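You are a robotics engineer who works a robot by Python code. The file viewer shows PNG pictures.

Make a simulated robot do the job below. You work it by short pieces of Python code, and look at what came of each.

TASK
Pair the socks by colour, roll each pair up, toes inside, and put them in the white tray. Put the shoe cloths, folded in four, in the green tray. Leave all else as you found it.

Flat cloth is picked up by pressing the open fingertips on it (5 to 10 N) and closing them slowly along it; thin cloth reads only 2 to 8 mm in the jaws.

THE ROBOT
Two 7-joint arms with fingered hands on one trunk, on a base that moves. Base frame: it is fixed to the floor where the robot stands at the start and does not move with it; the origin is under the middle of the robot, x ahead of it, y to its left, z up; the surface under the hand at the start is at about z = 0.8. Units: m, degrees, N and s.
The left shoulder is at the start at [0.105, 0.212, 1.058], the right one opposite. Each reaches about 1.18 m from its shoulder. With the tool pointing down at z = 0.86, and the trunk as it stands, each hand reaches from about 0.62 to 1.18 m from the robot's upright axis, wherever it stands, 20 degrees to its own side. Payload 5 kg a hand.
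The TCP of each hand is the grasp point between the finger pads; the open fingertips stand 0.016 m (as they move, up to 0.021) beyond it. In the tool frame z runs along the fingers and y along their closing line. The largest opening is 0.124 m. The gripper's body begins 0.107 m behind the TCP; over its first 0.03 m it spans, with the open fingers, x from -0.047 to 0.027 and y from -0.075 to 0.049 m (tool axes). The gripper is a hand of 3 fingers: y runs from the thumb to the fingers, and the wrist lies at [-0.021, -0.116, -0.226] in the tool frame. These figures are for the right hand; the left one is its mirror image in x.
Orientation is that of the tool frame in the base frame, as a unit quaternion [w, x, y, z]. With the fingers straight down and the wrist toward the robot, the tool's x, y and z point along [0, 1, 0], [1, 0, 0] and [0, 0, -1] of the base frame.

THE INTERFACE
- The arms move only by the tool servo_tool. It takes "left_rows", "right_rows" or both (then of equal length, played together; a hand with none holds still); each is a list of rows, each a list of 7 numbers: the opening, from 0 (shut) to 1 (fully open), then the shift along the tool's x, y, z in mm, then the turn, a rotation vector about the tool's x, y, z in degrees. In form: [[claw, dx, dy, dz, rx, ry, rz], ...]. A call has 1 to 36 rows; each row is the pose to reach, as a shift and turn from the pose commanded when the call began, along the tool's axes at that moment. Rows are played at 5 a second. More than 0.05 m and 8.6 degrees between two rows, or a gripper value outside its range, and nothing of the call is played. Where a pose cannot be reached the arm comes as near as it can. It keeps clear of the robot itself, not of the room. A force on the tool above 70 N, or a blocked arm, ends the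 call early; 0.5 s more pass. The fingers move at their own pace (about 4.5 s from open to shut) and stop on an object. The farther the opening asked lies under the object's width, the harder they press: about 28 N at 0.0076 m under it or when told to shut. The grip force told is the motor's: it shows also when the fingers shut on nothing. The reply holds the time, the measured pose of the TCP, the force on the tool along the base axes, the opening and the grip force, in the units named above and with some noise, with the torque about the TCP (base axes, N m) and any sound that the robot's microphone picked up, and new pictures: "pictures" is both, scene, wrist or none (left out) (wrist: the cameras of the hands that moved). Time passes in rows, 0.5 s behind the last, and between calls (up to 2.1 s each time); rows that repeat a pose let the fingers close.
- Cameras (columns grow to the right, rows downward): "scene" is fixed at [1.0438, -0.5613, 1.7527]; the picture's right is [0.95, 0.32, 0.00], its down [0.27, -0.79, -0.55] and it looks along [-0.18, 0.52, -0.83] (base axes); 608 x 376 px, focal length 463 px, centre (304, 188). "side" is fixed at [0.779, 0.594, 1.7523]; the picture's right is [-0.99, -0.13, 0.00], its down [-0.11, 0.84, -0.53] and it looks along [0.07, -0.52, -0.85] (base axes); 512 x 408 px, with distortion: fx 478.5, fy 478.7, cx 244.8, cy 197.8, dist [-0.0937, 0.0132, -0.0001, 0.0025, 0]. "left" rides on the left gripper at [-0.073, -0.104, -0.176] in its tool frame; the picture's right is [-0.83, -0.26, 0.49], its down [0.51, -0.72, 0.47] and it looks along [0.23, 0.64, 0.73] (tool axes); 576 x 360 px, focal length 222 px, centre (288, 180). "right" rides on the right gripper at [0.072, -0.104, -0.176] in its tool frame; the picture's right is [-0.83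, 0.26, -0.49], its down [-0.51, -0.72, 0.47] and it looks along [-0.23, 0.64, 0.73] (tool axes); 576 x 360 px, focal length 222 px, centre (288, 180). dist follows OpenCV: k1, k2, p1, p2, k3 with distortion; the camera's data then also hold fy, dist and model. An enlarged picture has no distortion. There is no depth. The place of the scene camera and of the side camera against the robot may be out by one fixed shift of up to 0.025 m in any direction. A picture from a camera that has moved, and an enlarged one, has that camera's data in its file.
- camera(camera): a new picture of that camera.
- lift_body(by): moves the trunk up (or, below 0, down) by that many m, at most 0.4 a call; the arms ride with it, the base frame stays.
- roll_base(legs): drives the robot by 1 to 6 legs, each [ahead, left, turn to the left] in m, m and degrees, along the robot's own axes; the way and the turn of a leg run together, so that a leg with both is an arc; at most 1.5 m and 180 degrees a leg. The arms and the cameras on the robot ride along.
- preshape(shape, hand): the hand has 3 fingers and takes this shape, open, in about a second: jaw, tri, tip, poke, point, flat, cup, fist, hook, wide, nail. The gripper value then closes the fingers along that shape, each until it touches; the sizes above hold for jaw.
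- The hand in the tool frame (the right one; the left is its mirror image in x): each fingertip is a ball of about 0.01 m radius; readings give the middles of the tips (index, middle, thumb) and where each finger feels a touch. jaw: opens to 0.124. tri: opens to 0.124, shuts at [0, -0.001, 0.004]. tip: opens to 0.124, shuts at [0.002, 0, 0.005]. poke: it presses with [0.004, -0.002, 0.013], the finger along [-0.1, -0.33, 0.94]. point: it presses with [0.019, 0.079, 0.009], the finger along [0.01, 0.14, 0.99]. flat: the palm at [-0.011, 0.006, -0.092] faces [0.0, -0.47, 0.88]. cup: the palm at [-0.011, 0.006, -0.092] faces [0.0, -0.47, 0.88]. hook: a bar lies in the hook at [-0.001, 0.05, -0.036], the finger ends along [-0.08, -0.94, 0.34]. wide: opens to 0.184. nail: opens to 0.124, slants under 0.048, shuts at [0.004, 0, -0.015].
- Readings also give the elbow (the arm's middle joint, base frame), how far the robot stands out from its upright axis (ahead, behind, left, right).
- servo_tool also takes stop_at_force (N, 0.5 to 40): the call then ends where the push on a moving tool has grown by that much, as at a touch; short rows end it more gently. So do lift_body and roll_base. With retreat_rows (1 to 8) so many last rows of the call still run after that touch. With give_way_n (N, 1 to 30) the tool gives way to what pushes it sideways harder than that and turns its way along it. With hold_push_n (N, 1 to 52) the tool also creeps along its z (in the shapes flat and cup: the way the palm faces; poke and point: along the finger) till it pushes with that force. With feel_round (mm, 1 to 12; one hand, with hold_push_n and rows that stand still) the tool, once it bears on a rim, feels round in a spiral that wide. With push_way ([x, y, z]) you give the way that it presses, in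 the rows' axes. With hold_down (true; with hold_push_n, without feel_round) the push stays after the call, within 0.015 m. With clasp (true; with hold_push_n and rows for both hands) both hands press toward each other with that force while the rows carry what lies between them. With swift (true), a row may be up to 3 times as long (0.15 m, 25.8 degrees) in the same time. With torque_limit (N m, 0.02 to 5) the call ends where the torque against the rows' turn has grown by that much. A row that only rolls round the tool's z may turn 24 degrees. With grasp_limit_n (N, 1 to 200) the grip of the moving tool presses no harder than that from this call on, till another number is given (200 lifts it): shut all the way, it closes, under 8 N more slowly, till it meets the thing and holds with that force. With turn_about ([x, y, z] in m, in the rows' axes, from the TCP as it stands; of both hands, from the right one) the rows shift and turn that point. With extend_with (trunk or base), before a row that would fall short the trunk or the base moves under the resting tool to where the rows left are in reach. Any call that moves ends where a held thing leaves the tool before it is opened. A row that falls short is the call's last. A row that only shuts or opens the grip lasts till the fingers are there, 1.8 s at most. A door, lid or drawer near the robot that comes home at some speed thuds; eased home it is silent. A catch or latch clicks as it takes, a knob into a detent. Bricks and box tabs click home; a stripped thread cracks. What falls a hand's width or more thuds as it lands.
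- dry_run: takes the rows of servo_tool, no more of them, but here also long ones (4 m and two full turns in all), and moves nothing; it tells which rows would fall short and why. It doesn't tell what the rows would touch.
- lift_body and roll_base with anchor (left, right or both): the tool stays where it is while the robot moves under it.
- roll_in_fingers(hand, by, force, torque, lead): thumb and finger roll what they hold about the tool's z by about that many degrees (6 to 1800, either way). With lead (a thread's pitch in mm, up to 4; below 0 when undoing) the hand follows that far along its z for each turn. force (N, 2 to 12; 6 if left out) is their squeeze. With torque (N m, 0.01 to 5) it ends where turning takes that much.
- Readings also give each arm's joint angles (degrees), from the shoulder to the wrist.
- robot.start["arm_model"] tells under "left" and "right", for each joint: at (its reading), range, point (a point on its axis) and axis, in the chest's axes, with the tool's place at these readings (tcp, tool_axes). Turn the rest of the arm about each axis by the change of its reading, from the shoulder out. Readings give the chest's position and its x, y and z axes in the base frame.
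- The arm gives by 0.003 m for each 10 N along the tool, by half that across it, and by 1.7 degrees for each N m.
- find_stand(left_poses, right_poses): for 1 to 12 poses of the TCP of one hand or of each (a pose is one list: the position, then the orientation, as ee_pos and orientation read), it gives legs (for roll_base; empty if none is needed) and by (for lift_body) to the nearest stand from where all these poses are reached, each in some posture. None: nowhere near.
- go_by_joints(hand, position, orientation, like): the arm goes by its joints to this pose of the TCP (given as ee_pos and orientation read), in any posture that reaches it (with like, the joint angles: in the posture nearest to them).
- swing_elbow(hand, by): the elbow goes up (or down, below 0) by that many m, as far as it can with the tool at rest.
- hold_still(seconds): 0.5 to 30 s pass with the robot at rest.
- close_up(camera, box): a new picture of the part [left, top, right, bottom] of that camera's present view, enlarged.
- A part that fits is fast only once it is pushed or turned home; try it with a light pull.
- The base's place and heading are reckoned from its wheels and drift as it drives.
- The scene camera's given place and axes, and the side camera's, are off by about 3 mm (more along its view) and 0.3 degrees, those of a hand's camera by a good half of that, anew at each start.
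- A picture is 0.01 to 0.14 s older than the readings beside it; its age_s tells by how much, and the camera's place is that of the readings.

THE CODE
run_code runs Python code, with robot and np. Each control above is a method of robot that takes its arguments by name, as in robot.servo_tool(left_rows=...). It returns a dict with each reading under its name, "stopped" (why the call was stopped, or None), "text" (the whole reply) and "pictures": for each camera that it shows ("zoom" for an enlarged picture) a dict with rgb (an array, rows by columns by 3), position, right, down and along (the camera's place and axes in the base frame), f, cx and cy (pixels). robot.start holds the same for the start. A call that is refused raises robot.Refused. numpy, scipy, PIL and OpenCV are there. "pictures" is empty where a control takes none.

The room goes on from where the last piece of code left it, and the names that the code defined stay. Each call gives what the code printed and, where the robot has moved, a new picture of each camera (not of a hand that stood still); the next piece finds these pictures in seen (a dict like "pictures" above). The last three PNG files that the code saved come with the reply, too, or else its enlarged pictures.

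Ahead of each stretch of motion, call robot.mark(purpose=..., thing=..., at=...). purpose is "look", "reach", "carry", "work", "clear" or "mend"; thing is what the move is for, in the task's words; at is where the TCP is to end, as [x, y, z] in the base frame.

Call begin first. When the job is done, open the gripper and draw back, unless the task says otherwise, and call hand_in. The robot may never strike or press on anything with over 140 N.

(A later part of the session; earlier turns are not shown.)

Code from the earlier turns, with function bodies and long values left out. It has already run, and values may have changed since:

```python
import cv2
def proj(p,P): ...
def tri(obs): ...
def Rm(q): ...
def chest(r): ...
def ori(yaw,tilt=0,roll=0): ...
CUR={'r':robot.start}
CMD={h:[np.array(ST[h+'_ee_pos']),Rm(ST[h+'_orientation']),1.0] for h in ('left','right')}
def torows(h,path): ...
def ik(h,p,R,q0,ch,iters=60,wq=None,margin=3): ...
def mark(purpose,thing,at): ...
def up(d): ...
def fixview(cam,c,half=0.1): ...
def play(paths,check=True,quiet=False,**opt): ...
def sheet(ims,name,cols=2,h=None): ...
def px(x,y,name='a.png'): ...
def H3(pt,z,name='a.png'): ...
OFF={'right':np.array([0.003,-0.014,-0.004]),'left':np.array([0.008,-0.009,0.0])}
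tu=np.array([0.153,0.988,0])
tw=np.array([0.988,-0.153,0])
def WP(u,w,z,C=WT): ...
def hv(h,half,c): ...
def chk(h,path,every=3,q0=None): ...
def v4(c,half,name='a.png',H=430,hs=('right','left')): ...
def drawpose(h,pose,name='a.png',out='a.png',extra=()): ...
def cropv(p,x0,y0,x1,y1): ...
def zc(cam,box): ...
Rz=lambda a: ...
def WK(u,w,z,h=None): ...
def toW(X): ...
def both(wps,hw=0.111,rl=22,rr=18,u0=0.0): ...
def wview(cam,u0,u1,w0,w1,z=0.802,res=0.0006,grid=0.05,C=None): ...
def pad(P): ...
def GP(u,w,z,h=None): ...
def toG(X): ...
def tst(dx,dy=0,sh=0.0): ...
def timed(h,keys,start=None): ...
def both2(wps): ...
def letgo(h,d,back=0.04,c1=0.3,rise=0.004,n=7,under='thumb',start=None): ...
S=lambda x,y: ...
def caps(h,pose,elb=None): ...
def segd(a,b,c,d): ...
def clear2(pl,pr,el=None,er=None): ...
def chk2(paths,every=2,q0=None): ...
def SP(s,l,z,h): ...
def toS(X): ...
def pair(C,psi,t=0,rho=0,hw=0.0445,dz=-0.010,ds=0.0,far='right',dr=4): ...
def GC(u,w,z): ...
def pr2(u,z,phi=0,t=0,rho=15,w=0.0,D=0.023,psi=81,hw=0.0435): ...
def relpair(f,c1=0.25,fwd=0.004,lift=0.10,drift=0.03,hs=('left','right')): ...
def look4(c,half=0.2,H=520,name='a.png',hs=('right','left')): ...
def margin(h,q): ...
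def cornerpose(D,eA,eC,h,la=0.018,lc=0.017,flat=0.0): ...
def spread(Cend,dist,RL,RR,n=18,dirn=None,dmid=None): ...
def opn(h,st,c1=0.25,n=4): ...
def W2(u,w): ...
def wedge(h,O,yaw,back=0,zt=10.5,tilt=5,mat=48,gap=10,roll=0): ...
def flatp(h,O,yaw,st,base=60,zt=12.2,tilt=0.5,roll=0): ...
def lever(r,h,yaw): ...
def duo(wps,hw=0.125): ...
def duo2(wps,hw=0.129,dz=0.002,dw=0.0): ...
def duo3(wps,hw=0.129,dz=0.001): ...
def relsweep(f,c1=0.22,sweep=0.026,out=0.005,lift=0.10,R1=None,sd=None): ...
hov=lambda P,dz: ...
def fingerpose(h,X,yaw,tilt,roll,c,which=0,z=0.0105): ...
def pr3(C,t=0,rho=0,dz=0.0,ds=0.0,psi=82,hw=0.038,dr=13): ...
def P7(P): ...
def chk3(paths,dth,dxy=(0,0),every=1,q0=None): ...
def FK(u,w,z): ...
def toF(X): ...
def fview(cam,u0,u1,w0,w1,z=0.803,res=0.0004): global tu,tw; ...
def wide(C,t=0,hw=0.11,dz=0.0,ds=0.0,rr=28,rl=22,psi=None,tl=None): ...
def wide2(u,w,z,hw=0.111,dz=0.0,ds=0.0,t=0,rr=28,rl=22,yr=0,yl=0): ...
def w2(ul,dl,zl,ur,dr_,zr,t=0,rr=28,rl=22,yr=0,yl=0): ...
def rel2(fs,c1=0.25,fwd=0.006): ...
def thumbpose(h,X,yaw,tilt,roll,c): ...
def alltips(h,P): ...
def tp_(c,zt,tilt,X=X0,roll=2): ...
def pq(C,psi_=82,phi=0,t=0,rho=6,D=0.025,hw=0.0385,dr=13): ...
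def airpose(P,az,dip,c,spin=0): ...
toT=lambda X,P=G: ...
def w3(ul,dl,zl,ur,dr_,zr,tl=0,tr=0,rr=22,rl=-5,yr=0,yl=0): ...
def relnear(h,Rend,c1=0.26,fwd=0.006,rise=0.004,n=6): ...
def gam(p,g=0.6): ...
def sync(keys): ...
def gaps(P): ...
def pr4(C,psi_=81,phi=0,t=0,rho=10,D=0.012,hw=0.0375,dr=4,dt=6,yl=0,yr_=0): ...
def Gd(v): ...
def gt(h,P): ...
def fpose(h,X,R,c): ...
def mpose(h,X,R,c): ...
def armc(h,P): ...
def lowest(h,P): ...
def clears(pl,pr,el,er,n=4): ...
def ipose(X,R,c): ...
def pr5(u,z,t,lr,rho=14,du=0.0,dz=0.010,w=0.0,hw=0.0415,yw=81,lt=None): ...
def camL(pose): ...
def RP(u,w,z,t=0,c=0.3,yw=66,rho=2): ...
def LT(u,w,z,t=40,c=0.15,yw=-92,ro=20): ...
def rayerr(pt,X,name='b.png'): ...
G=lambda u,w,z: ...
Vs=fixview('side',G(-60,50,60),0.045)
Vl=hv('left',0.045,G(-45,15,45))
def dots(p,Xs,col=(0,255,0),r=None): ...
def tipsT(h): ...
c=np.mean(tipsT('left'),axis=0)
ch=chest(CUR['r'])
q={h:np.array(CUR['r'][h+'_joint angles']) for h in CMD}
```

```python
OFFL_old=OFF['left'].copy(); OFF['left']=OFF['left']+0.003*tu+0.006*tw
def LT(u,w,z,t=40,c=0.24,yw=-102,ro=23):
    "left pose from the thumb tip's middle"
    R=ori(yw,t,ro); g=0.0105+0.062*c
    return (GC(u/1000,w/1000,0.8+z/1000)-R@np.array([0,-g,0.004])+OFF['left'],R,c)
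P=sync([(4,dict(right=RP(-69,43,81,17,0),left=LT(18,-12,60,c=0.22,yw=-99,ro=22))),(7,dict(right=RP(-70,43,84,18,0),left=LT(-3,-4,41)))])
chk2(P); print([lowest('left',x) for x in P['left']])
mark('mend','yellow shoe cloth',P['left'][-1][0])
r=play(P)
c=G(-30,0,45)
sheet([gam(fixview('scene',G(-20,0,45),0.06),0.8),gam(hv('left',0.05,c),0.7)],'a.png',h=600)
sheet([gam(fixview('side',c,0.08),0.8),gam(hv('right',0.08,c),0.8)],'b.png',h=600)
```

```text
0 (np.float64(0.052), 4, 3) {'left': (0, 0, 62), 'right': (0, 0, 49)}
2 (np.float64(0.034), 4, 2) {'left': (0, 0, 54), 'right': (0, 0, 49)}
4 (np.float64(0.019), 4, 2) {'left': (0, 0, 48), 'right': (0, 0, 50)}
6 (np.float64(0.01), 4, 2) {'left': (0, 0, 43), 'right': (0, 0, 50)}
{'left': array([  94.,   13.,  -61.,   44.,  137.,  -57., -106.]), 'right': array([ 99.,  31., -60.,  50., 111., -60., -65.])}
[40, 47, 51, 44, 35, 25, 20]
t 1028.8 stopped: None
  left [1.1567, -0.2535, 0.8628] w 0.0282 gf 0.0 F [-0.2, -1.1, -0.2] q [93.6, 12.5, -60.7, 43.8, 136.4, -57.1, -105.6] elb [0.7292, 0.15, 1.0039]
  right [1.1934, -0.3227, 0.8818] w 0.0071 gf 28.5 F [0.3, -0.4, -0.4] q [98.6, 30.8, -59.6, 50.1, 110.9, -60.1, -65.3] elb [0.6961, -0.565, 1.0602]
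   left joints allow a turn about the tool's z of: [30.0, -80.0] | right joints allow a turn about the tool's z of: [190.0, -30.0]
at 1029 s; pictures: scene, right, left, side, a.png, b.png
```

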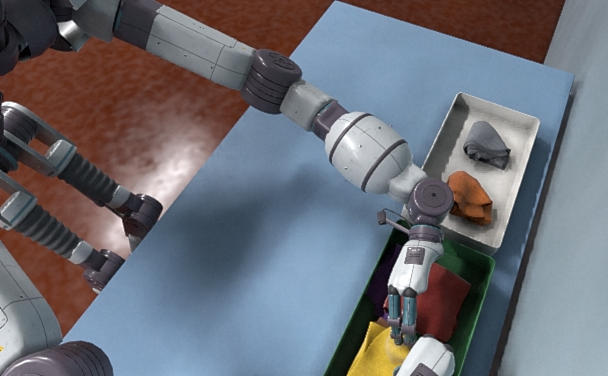

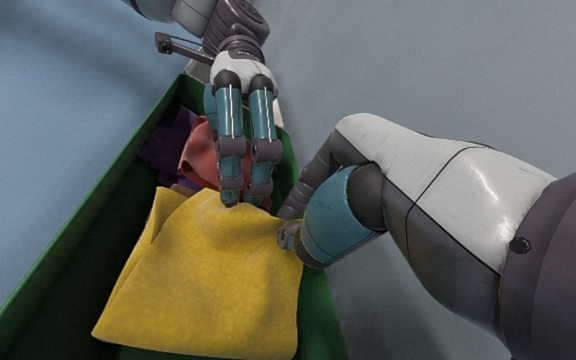

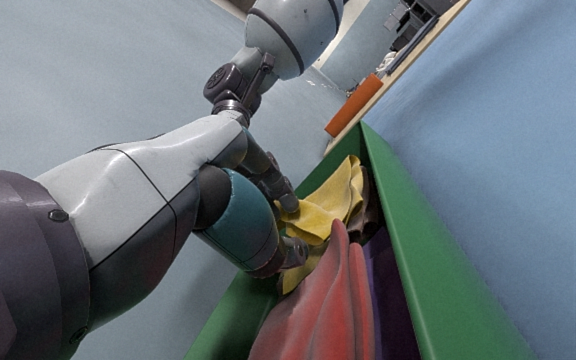

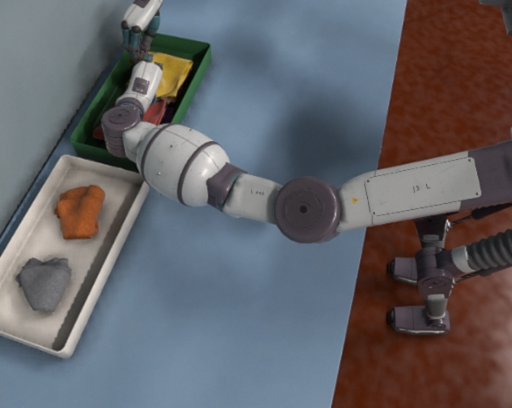

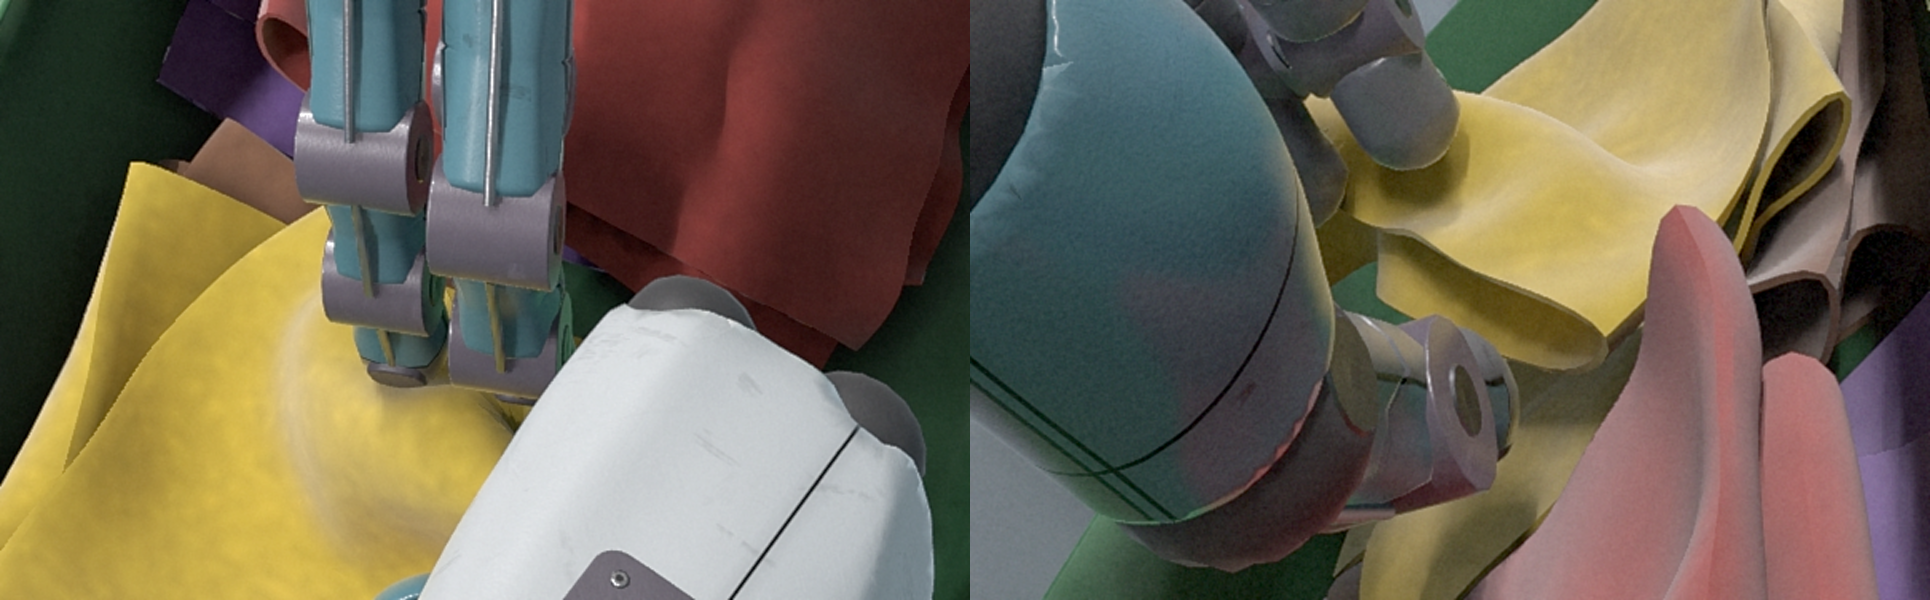

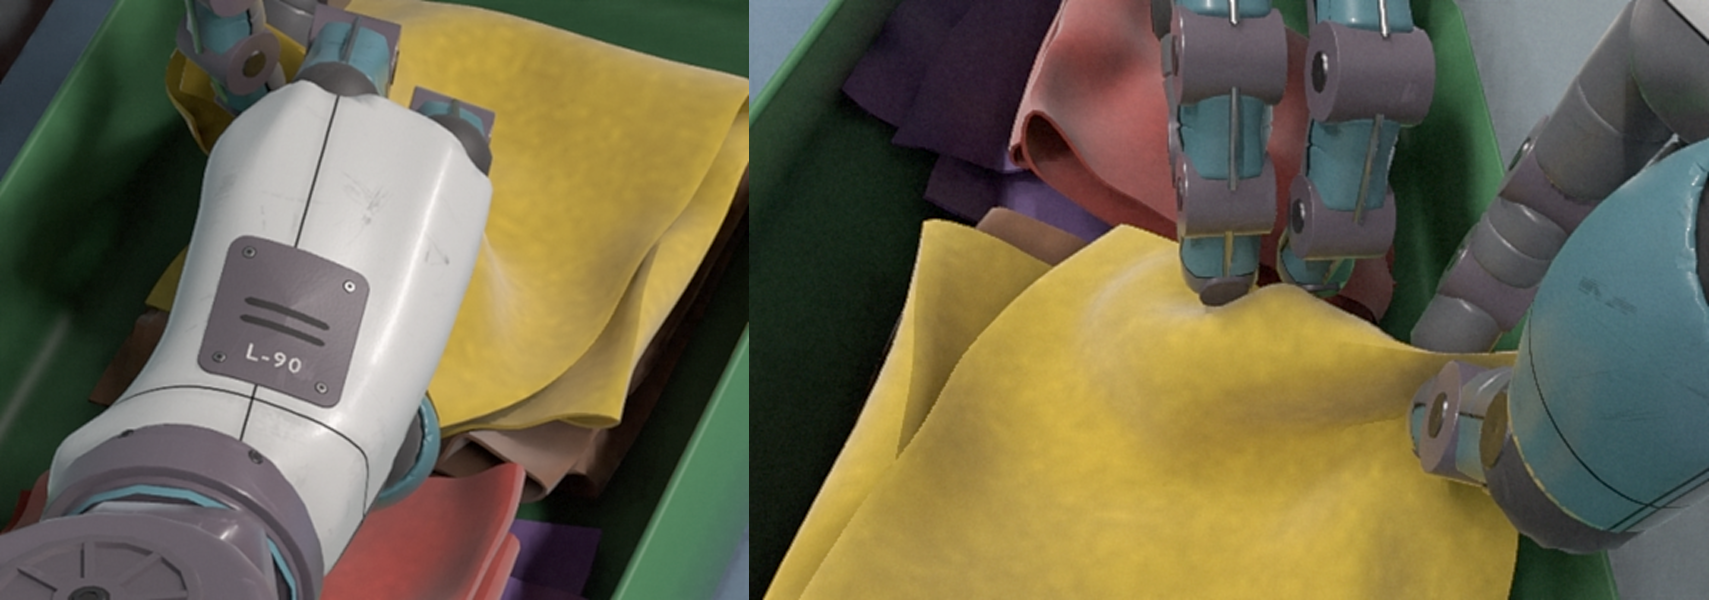

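```python
for nm,a in [('2nd a',(1380,240)),('2nd b',(1380,295)),('2nd c',(1450,335)),('2nd d',(1545,366)),('corner',(1603,337)),('top a',(1350,215)),('top b',(1410,230)),('top c',(1500,285))]:
    print(nm,[toG(H3(a,0.8+z/1000))[:2].round().tolist()+[z] for z in (34,40,46,52,58,64,70)])
print('near corner',toG(tri([px(1603,337,name='a.png'),px(1120,226,name='b.png')])[0]))
for a in [(1180,245),(1280,283),(1340,315),(1410,348)]:
    print('R',a,[toG(H3(a,0.8+z/1000,name='b.png'))[:2].round().tolist()+[z] for z in (45,60,75,85)])
print([toG(x) for x in tipsT('left')],[toG(x) for x in tipsT('right')])
print([l for l in r['text'].split('\n') if 'fingertips' in l])
```

```text
2nd a [[-164.0, 97.0, 34], [-133.0, 74.0, 40], [-103.0, 52.0, 46], [-72.0, 30.0, 52], [-42.0, 8.0, 58], [-11.0, -14.0, 64], [19.0, -36.0, 70]]
2nd b [[-114.0, 74.0, 34], [-88.0, 54.0, 40], [-63.0, 34.0, 46], [-37.0, 14.0, 52], [-11.0, -6.0, 58], [14.0, -26.0, 64], [40.0, -46.0, 70]]
2nd c [[-51.0, 21.0, 34], [-31.0, 6.0, 40], [-12.0, -8.0, 46], [8.0, -23.0, 52], [28.0, -38.0, 58], [47.0, -53.0, 64], [67.0, -68.0, 70]]
2nd d [[-8.0, -18.0, 34], [7.0, -29.0, 40], [23.0, -40.0, 46], [38.0, -51.0, 52], [54.0, -62.0, 58], [69.0, -73.0, 64], [85.0, -84.0, 70]]
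corner [[-3.0, -32.0, 34], [12.0, -41.0, 40], [27.0, -51.0, 46], [42.0, -61.0, 52], [57.0, -71.0, 58], [72.0, -80.0, 64], [87.0, -90.0, 70]]
top a [[-234.0, 147.0, 34], [-196.0, 120.0, 40], [-159.0, 94.0, 46], [-122.0, 67.0, 52], [-85.0, 40.0, 58], [-48.0, 13.0, 64], [-11.0, -14.0, 70]]
top b [[-144.0, 74.0, 34], [-116.0, 54.0, 40], [-87.0, 34.0, 46], [-58.0, 14.0, 52], [-30.0, -6.0, 58], [-1.0, -26.0, 64], [27.0, -45.0, 70]]
top c [[-53.0, 7.0, 34], [-33.0, -6.0, 40], [-13.0, -20.0, 46], [6.0, -33.0, 52], [26.0, -47.0, 58], [46.0, -60.0, 64], [66.0, -74.0, 70]]
near corner [ -5.  -29.4  33.3]
R (1180, 245) [[-16.0, -15.0, 45], [-32.0, -20.0, 60], [-47.0, -25.0, 75], [-58.0, -29.0, 85]]
R (1280, 283) [[-17.0, 15.0, 45], [-33.0, 7.0, 60], [-48.0, -0.0, 75], [-59.0, -6.0, 85]]
R (1340, 315) [[-21.0, 35.0, 45], [-36.0, 25.0, 60], [-52.0, 16.0, 75], [-62.0, 10.0, 85]]
R (1410, 348) [[-25.0, 59.0, 45], [-40.0, 47.0, 60], [-55.0, 36.0, 75], [-65.0, 28.0, 85]]
[array([-42.7, -13.2,  69. ]), array([-38. ,   8.7,  76.4]), array([-3.4, -5.4, 40.8])] [array([-59.5,  41.2,  84.1]), array([-96.8,  46.2, 152. ]), array([-78.5,  43.6,  80.8])]
['left_fingertips: [[-0.0079, 0.0237, 0.0052], [0.0157, 0.024, 0.0049], [-0.0011, -0.0248, 0.0039]]', 'right_fingertips: [[0.0042, 0.0091, 0.0035], [-0.0129, -0.0031, -0.0712], [-0.0031, -0.0088, 0.0015]]']
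at 1029 s; pictures: none, as the robot has not moved
```

```python
keys=[(3,)+LT(-10,-4,38,c=0.38),(5,)+LT(-24,-3,33,c=0.40),(8,)+LT(-42,-3,33,c=0.38),(12,)+LT(-44,-3,45,c=0.2),(17,)+LT(-44,-3,55,c=0.0),(19,)+LT(-44,-3,55,c=0.0)]
Pl={'left':timed('left',keys)}
ch=chest(CUR['r']); q={h:np.array(CUR['r'][h+'_joint angles']) for h in CMD}
qr,ep,ea,Lr=ik('right',CMD['right'][0],CMD['right'][1],q['right'],ch); ql=q['left']
for i,x in enumerate(Pl['left']):
    ql,ep2,ea2,Ll=ik('left',x[0],x[1],ql,ch)
    if i%2==0: print(i,round(ep2*1000),int(ql[3]),int(ql[6]),clears(x,CMD['right'],Ll[3],Lr[3]),lowest('left',x),toG(caps('left',x)[4][0]).round())
print(robot.dry_run(left_rows=torows('left',Pl['left']))['text'][:200])
```

```text
0 0 43 -105 [(8, 4, 2), (14, 5, 3), (17, 4, 3), (18, 5, 2)] 20 [-44.   9.  80.]
2 0 44 -105 [(5, 4, 2), (9, 5, 3), (12, 4, 3), (13, 4, 0)] 22 [-60.   8.  86.]
4 0 43 -105 [(5, 4, 0), (10, 4, 2), (10, 5, 3), (13, 5, 2)] 18 [-75.   9.  82.]
6 0 43 -105 [(4, 4, 0), (7, 4, 1), (13, 5, 3), (17, 5, 2)] 17 [-89.   9.  81.]
8 0 43 -105 [(4, 4, 0), (7, 4, 1), (13, 5, 3), (17, 5, 1)] 18 [-89.  10.  80.]
10 0 43 -105 [(4, 4, 0), (11, 5, 3), (13, 4, 1), (13, 4, 2)] 20 [-81.  10.  79.]
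12 0 43 -104 [(5, 4, 0), (8, 4, 2), (9, 5, 3), (12, 5, 2)] 22 [-72.  11.  78.]
14 0 43 -104 [(4, 4, 2), (7, 4, 0), (8, 5, 3), (11, 5, 2)] 22 [-64.  11.  75.]
16 0 43 -105 [(4, 4, 2), (8, 5, 3), (11, 4, 0), (11, 5, 2)] 23 [-58.  11.  73.]
18 0 43 -105 [(4, 4, 2), (8, 5, 3), (11, 4, 0), (11, 5, 2)] 23 [-58.  11.  73.]
every row is in reach
left fingertips at the last pose, as now bent (base frame): [[1.144, -0.305, 0.877], [1.167, -0.303, 0.884], [1.159, -0.267, 0.849]]
at 1029 s; pictures: scene, side
```

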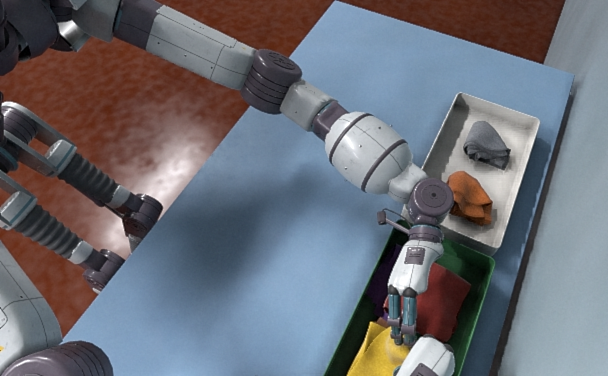

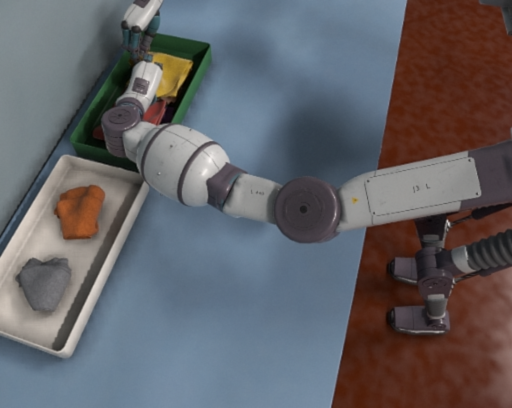

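```python
keys=[(3,)+LT(-9,-6,39,c=0.38),(5,)+LT(-22,-5,33.5,c=0.40),(9,)+LT(-42,-5,34,c=0.38)]
Pl={'left':timed('left',keys)}
mark('mend','yellow shoe cloth',Pl['left'][-1][0])
r=play(Pl)
c=G(-40,0,50)
sheet([gam(fixview('scene',G(-25,-10,45),0.06),0.8),gam(hv('left',0.05,c),0.7)],'a.png',h=600)
sheet([gam(fixview('side',c,0.08),0.8),gam(hv('right',0.08,c),0.8)],'b.png',h=600)
```

```text
t 1030.8 stopped: None
  left [1.1488, -0.2986, 0.8617] w 0.0471 gf 0.0 F [-0.5, -0.9, -0.4] q [93.8, 10.1, -62.3, 44.5, 136.3, -53.6, -104.8] elb [0.7319, 0.129, 1.0029]
   left joints allow a turn about the tool's z of: [30.0, -80.0]
at 1031 s; pictures: scene, left, side, a.png, b.png
```

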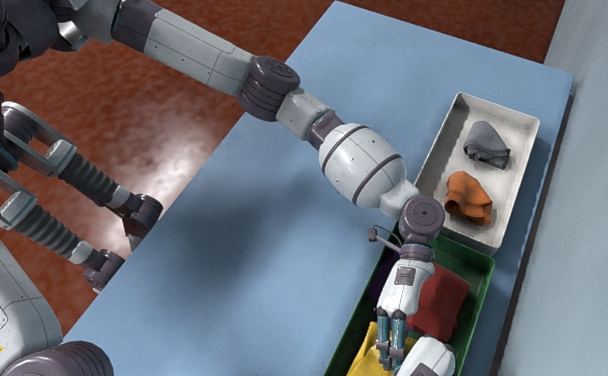

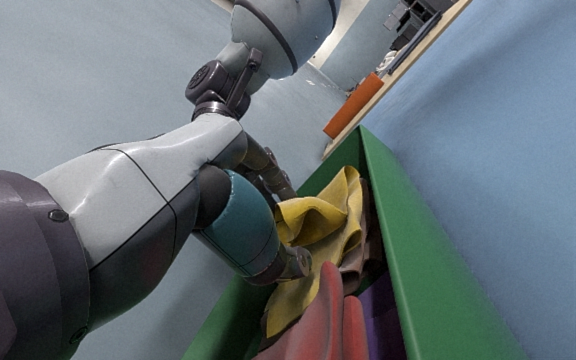

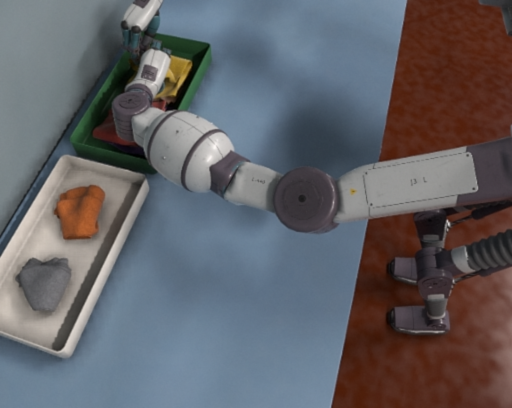

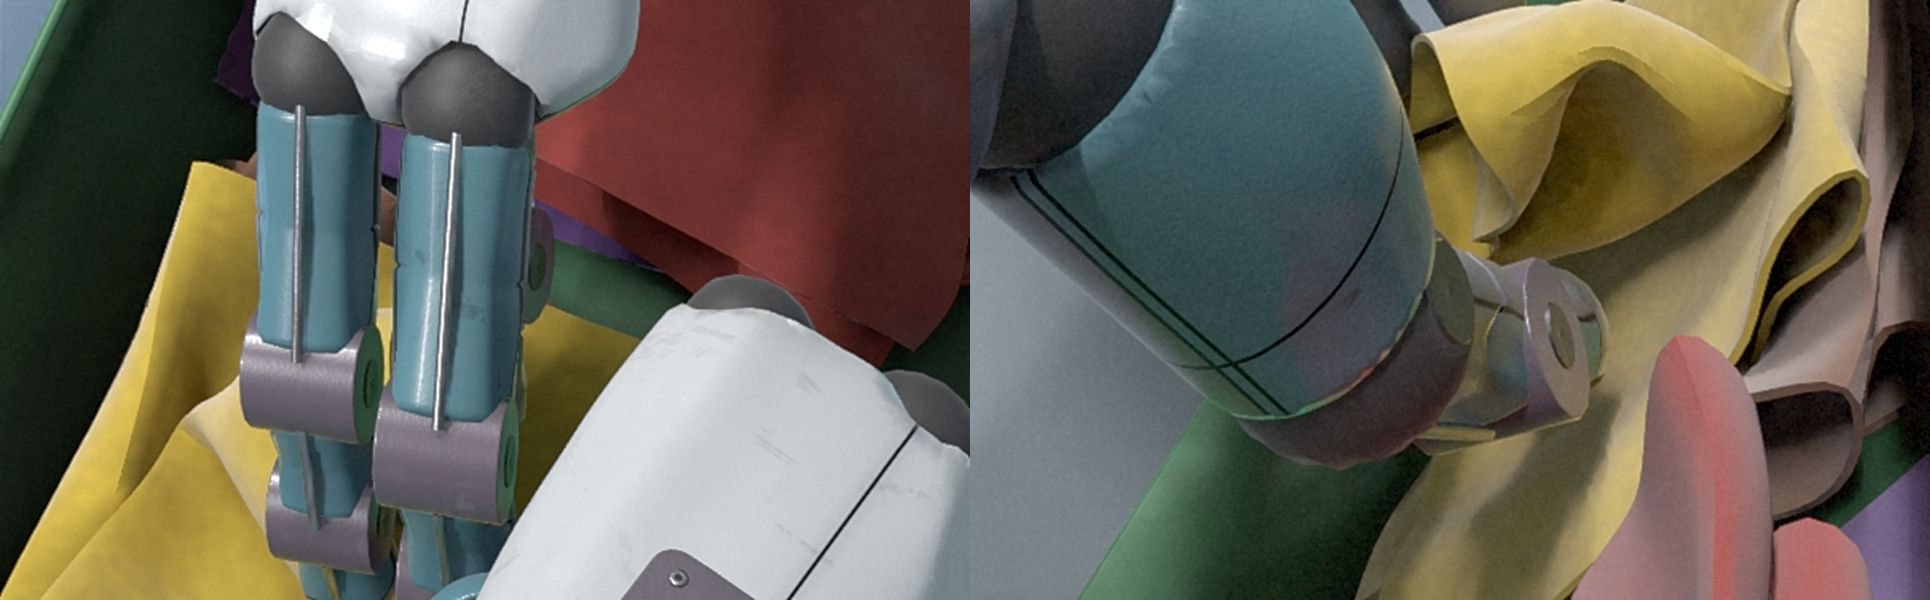

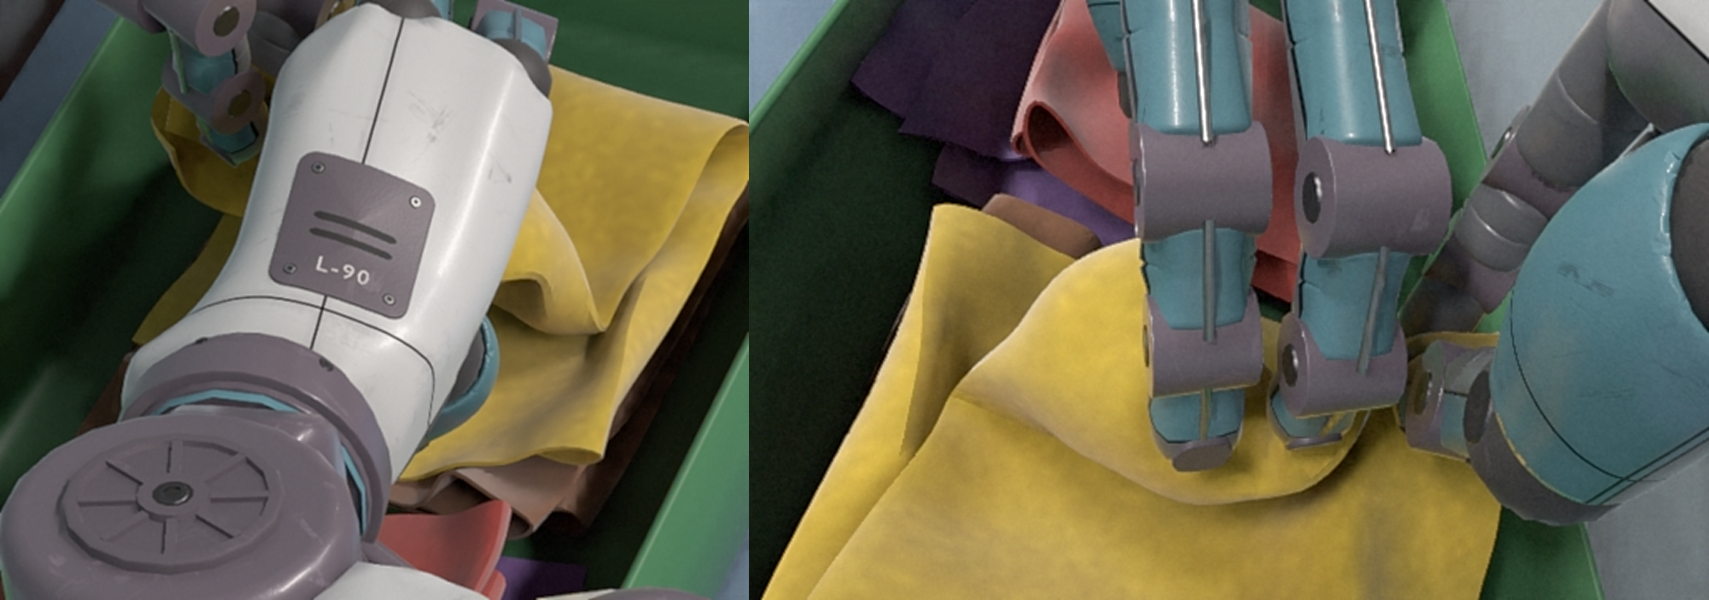

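```python
Vl=hv('left',0.042,G(-60,-5,58)); Vs=fixview('side',G(-65,-20,50),0.045)
sheet([gam(dots(Vl,tipsT('left')+[tipsT('right')[0],tipsT('right')[2]]),0.65),gam(Vs,0.75)],'c.png',h=690)
print([toG(x) for x in tipsT('left')])
for nm,a in [('corner',(1490,240)),('e1',(1450,120)),('e2',(1422,40)),('tube1',(1560,95)),('tube2',(1620,62)),('tube3',(1790,95)),('2nd low',(1590,250))]:
    p,u,v=px(*a,name='a.png'); d=p['along']+p['right']*(u-p['cx'])/p['f']+p['down']*(v-p['cy'])/p['f']
    o=[]
    for w in (-45,-30,-15,0,15):
        k=(w/1000-(p['position']-GC(0,0,0.8))@tw)/(d@tw); o.append(toG(p['position']+k*d).round().tolist())
    print(nm,o)
print('tube3',toG(tri([px(1790,95,name='a.png'),px(955,393,name='b.png'),px(602,330,name='b.png')])[0]))
print('tube2',toG(tri([px(1620,62,name='a.png'),px(530,280,name='b.png')])[0]))
```

```text
[array([-96.7, -14.1,  74.3]), array([-90.2,   7.5,  81.1]), array([-40.8,  -4.2,  33.5])]
corner [[-3.0, -45.0, 63.0], [-21.0, -30.0, 58.0], [-40.0, -15.0, 52.0], [-58.0, -0.0, 47.0], [-77.0, 15.0, 42.0]]
e1 [[-16.0, -45.0, 75.0], [-37.0, -30.0, 71.0], [-58.0, -15.0, 68.0], [-79.0, -0.0, 64.0], [-100.0, 15.0, 61.0]]
e2 [[-26.0, -45.0, 84.0], [-49.0, -30.0, 82.0], [-72.0, -15.0, 80.0], [-94.0, 0.0, 78.0], [-117.0, 15.0, 76.0]]
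tube1 [[-39.0, -45.0, 62.0], [-63.0, -30.0, 56.0], [-88.0, -15.0, 51.0], [-113.0, -0.0, 45.0], [-137.0, 15.0, 40.0]]
tube2 [[-59.0, -45.0, 54.0], [-87.0, -30.0, 48.0], [-115.0, -15.0, 41.0], [-143.0, 0.0, 34.0], [-171.0, 15.0, 27.0]]
tube3 [[-93.0, -45.0, 19.0], [-126.0, -30.0, 6.0], [-160.0, -15.0, -7.0], [-194.0, 0.0, -20.0], [-228.0, 15.0, -33.0]]
2nd low [[-14.0, -45.0, 50.0], [-35.0, -30.0, 42.0], [-55.0, -15.0, 35.0], [-76.0, 0.0, 27.0], [-96.0, 15.0, 20.0]]
tube3 [-70.6 -53.7  27.2]
tube2 [-59.3 -41.8  53.9]
at 1031 s; pictures: c.png
```

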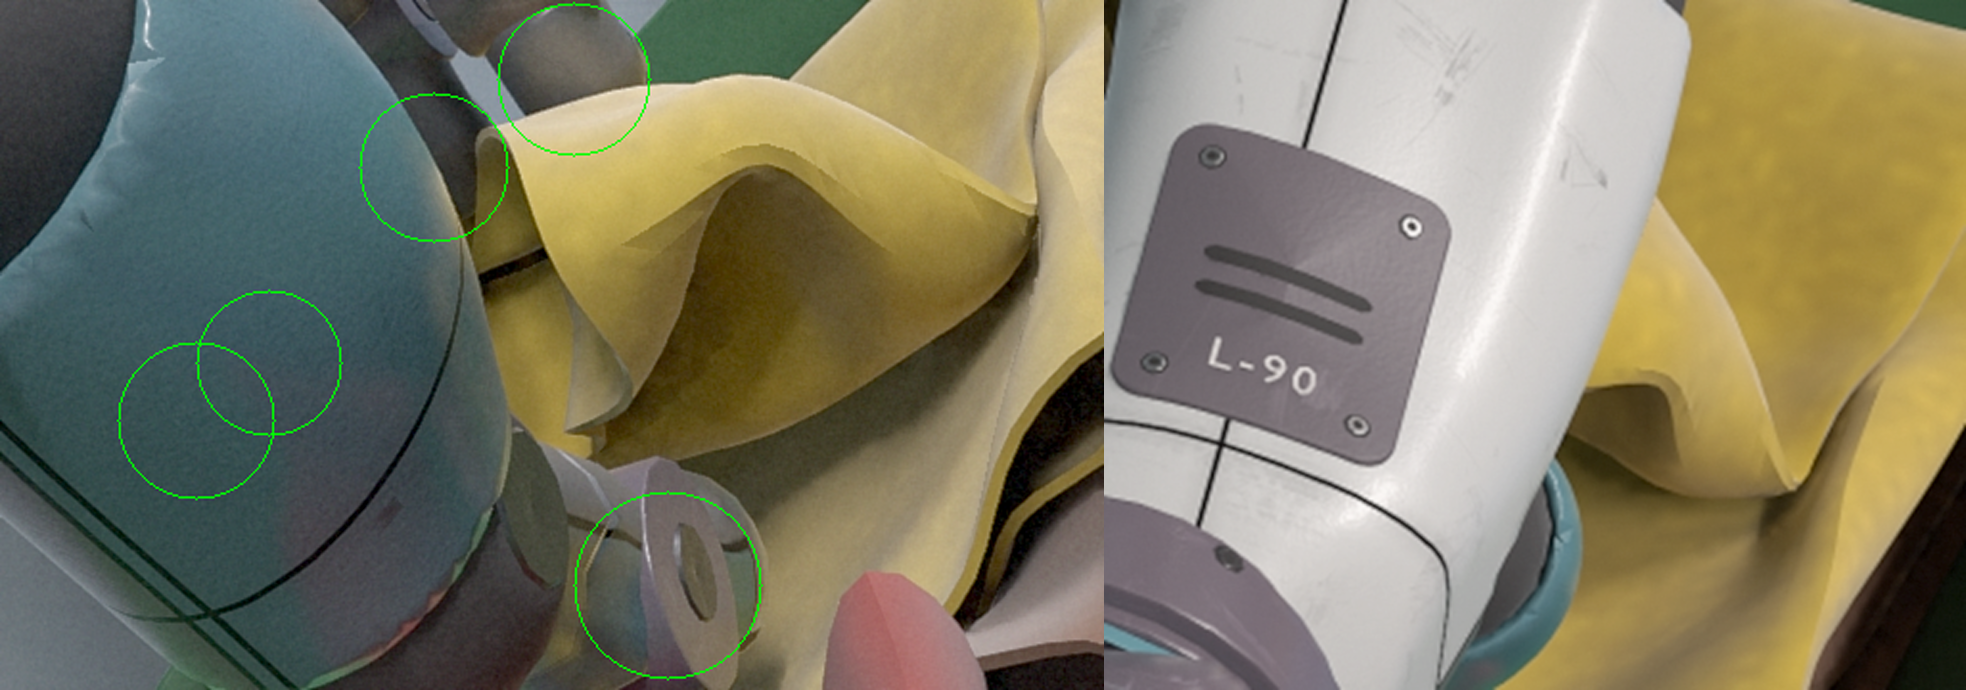

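```python
P=sync([(4,dict(left=LT(-22,-10,34.5,c=0.38),right=RP(-69,39,84,18,0))),(7,dict(left=LT(-6,-16,39,c=0.31),right=RP(-67,34,83,18,0))),(10,dict(left=LT(0,-19,42,c=0.22),right=RP(-66,32,82,18,0)))])
chk2(P,every=3); print([lowest('left',x) for x in P['left']])
mark('mend','yellow shoe cloth',P['left'][-1][0])
r=play(P)
c=G(-35,-15,50)
sheet([gam(fixview('scene',G(-25,-20,45),0.06),0.8),gam(hv('left',0.05,c),0.7)],'a.png',h=600)
sheet([gam(fixview('side',c,0.08),0.8),gam(hv('right',0.08,c),0.8)],'b.png',h=600)
```

```text
0 (np.float64(0.006), 4, 0) {'left': (0, 0, 44), 'right': (0, 0, 50)}
3 (np.float64(0.01), 4, 0) {'left': (0, 0, 46), 'right': (0, 0, 51)}
6 (np.float64(0.009), 4, 2) {'left': (0, 0, 48), 'right': (0, 0, 53)}
9 (np.float64(0.014), 4, 2) {'left': (0, 0, 49), 'right': (0, 0, 53)}
{'left': array([  93.,   15.,  -62.,   49.,  137.,  -55., -104.]), 'right': array([ 98.,  32., -60.,  54., 110., -59., -63.])}
[19, 20, 21, 22, 23, 25, 26, 27, 28, 28]
t 1033.5 stopped: None
  left [1.1424, -0.2478, 0.8637] w 0.0251 gf 0.0 F [-0.4, -1.2, -0.4] q [92.6, 15.5, -61.7, 49.6, 136.6, -54.6, -103.9] elb [0.722, 0.1741, 0.9969]
  right [1.1845, -0.3169, 0.8782] w 0.0071 gf 28.4 F [0.2, -0.3, -0.3] q [97.6, 31.9, -59.6, 53.4, 110.2, -58.9, -63.6] elb [0.689, -0.5728, 1.0551]
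   left joints allow a turn about the tool's z of: [50.0, -80.0] | right joints allow a turn about the tool's z of: [200.0, -30.0]
at 1034 s; pictures: scene, right, left, side, a.png, b.png
```

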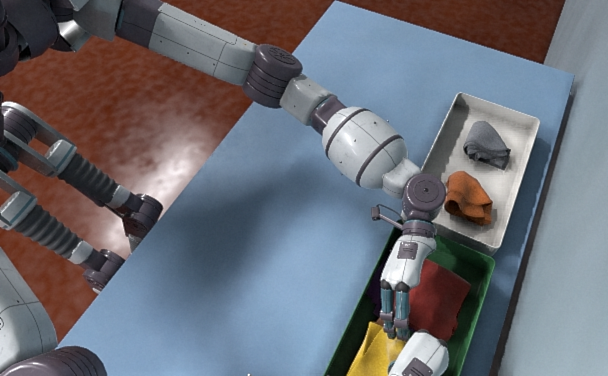

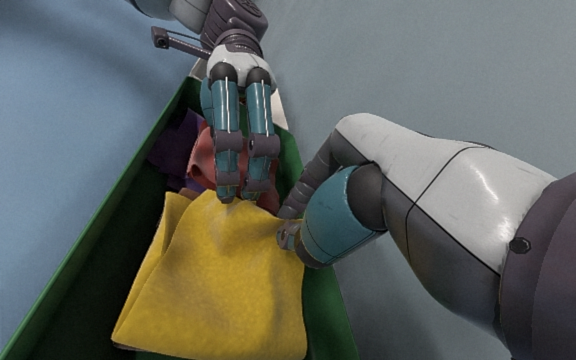

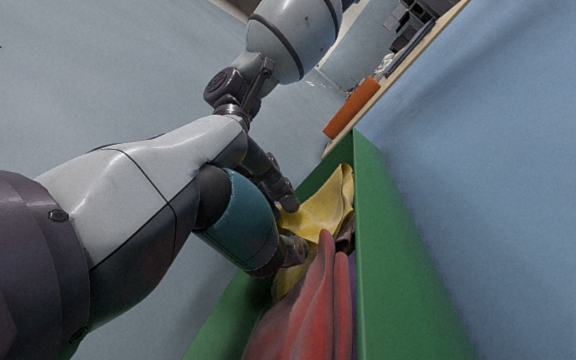

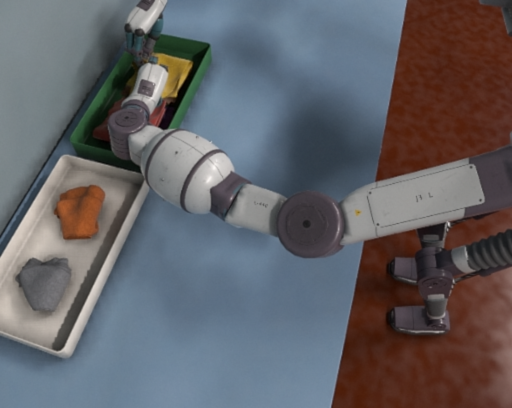

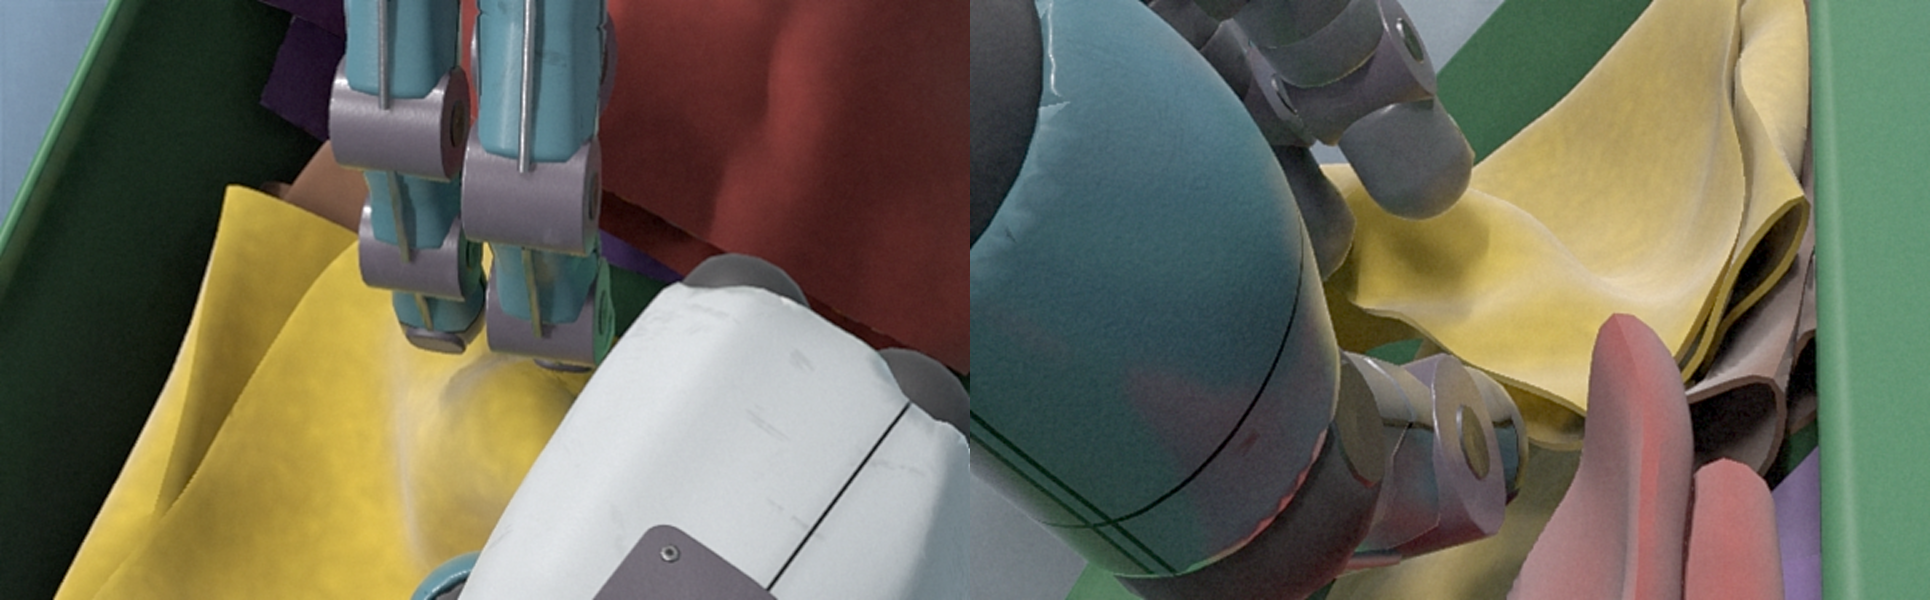

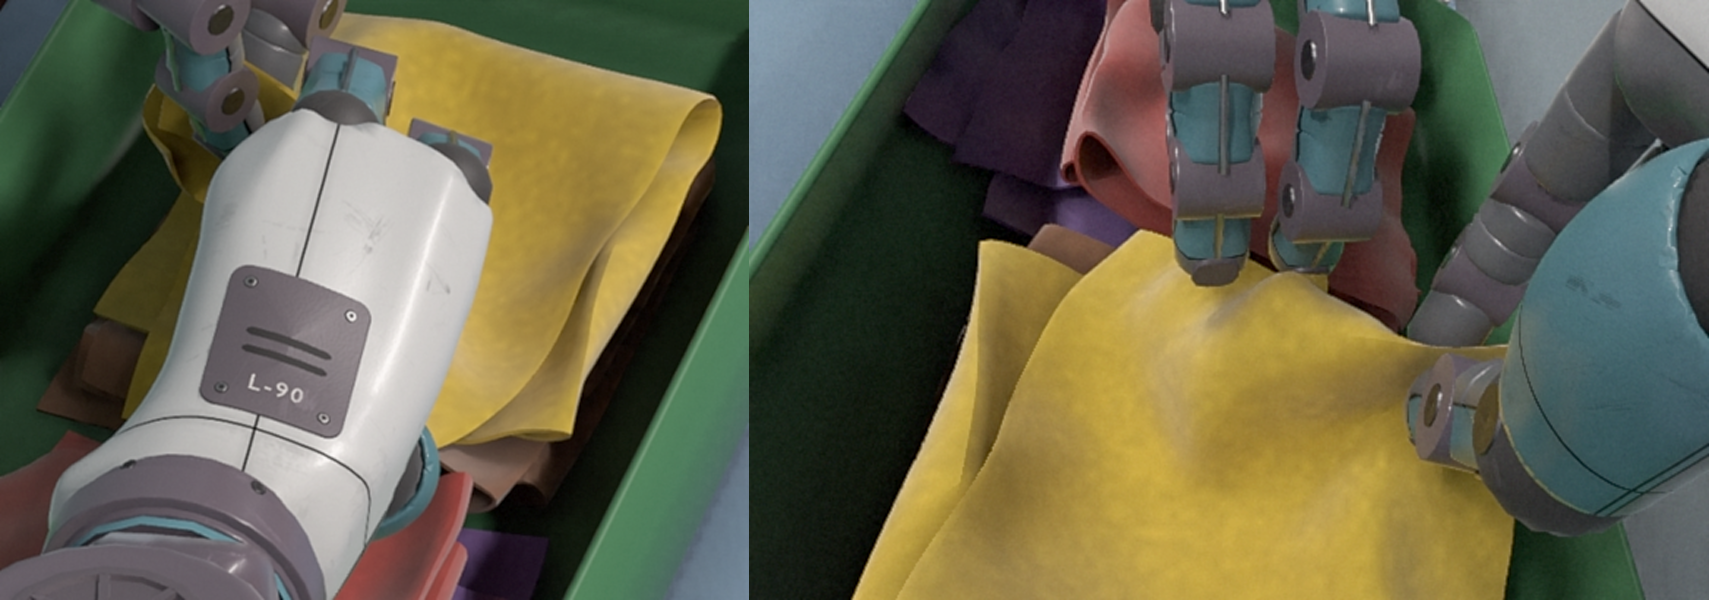

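```python
def alongw(a,name,ws):
    p,u,v=px(*a,name=name); d=p['along']+p['right']*(u-p['cx'])/p['f']+p['down']*(v-p['cy'])/p['f']; o=[]
    for w in ws:
        k=(w/1000-(p['position']-GC(0,0,0.8))@tw)/(d@tw); o.append(toG(p['position']+k*d).round().astype(int).tolist())
    return o
for nm,a in [('top a',(1355,305)),('top b',(1410,322)),('top c',(1480,367)),('top d',(1585,412)),('2nd d',(1560,446)),('2nd b',(1420,345)),('crest1',(1480,195)),('crest2',(1560,255))]:
    print(nm,alongw(a,'a.png',(-35,-25,-15,-5,5,15)))
for a in [(1140,230),(1180,240),(1275,272),(1328,280),(1405,335)]:
    print('R',a,[toG(H3(a,0.8+z/1000,name='b.png'))[:2].round().tolist()+[z] for z in (32,45,60,75)])
print([toG(x) for x in tipsT('left')],[toG(x) for x in tipsT('right')])
sheet([gam(dots(hv('left',0.04,G(-25,-10,45)),tipsT('left')),0.6)],'c.png',h=900)
```

```text
top a [[8, -35, 69], [-5, -25, 67], [-18, -15, 64], [-31, -5, 62], [-44, 5, 59], [-57, 15, 57]]
top b [[3, -35, 61], [-10, -25, 58], [-24, -15, 55], [-37, -5, 52], [-51, 5, 48], [-64, 15, 45]]
top c [[1, -35, 49], [-13, -25, 45], [-26, -15, 41], [-40, -5, 37], [-54, 5, 32], [-68, 15, 28]]
top d [[-7, -35, 32], [-21, -25, 26], [-36, -15, 20], [-50, -5, 14], [-64, 5, 9], [-79, 15, 3]]
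2nd d [[3, -35, 34], [-10, -25, 29], [-24, -15, 23], [-37, -5, 18], [-51, 5, 12], [-64, 15, 7]]
2nd b [[6, -35, 59], [-7, -25, 55], [-21, -15, 52], [-34, -5, 48], [-47, 5, 45], [-61, 15, 42]]
crest1 [[-34, -35, 59], [-51, -25, 56], [-68, -15, 53], [-85, -5, 49], [-102, 5, 46], [-119, 15, 43]]
crest2 [[-36, -35, 43], [-53, -25, 38], [-70, -15, 33], [-87, -5, 28], [-104, 5, 24], [-121, 15, 19]]
R (1140, 230) [[-2.0, -37.0, 32], [-16.0, -40.0, 45], [-32.0, -44.0, 60], [-47.0, -48.0, 75]]
R (1180, 240) [[-1.0, -25.0, 32], [-14.0, -29.0, 45], [-30.0, -34.0, 60], [-46.0, -39.0, 75]]
R (1275, 272) [[0.0, 7.0, 32], [-14.0, 0.0, 45], [-30.0, -7.0, 60], [-45.0, -14.0, 75]]
R (1328, 280) [[5.0, 26.0, 32], [-9.0, 18.0, 45], [-26.0, 9.0, 60], [-42.0, 0.0, 75]]
R (1405, 335) [[-8.0, 56.0, 32], [-21.0, 46.0, 45], [-36.0, 34.0, 60], [-51.0, 23.0, 75]]
[array([-37.8, -27.9,  69.5]), array([-34.6,  -5.8,  77.5]), array([ -0.9, -19.3,  42.6])] [array([-55.1,  31.5,  80.5]), array([-92.5,  36.5, 148.4]), array([-74.1,  33.9,  77.2])]
at 1034 s; pictures: c.png
```

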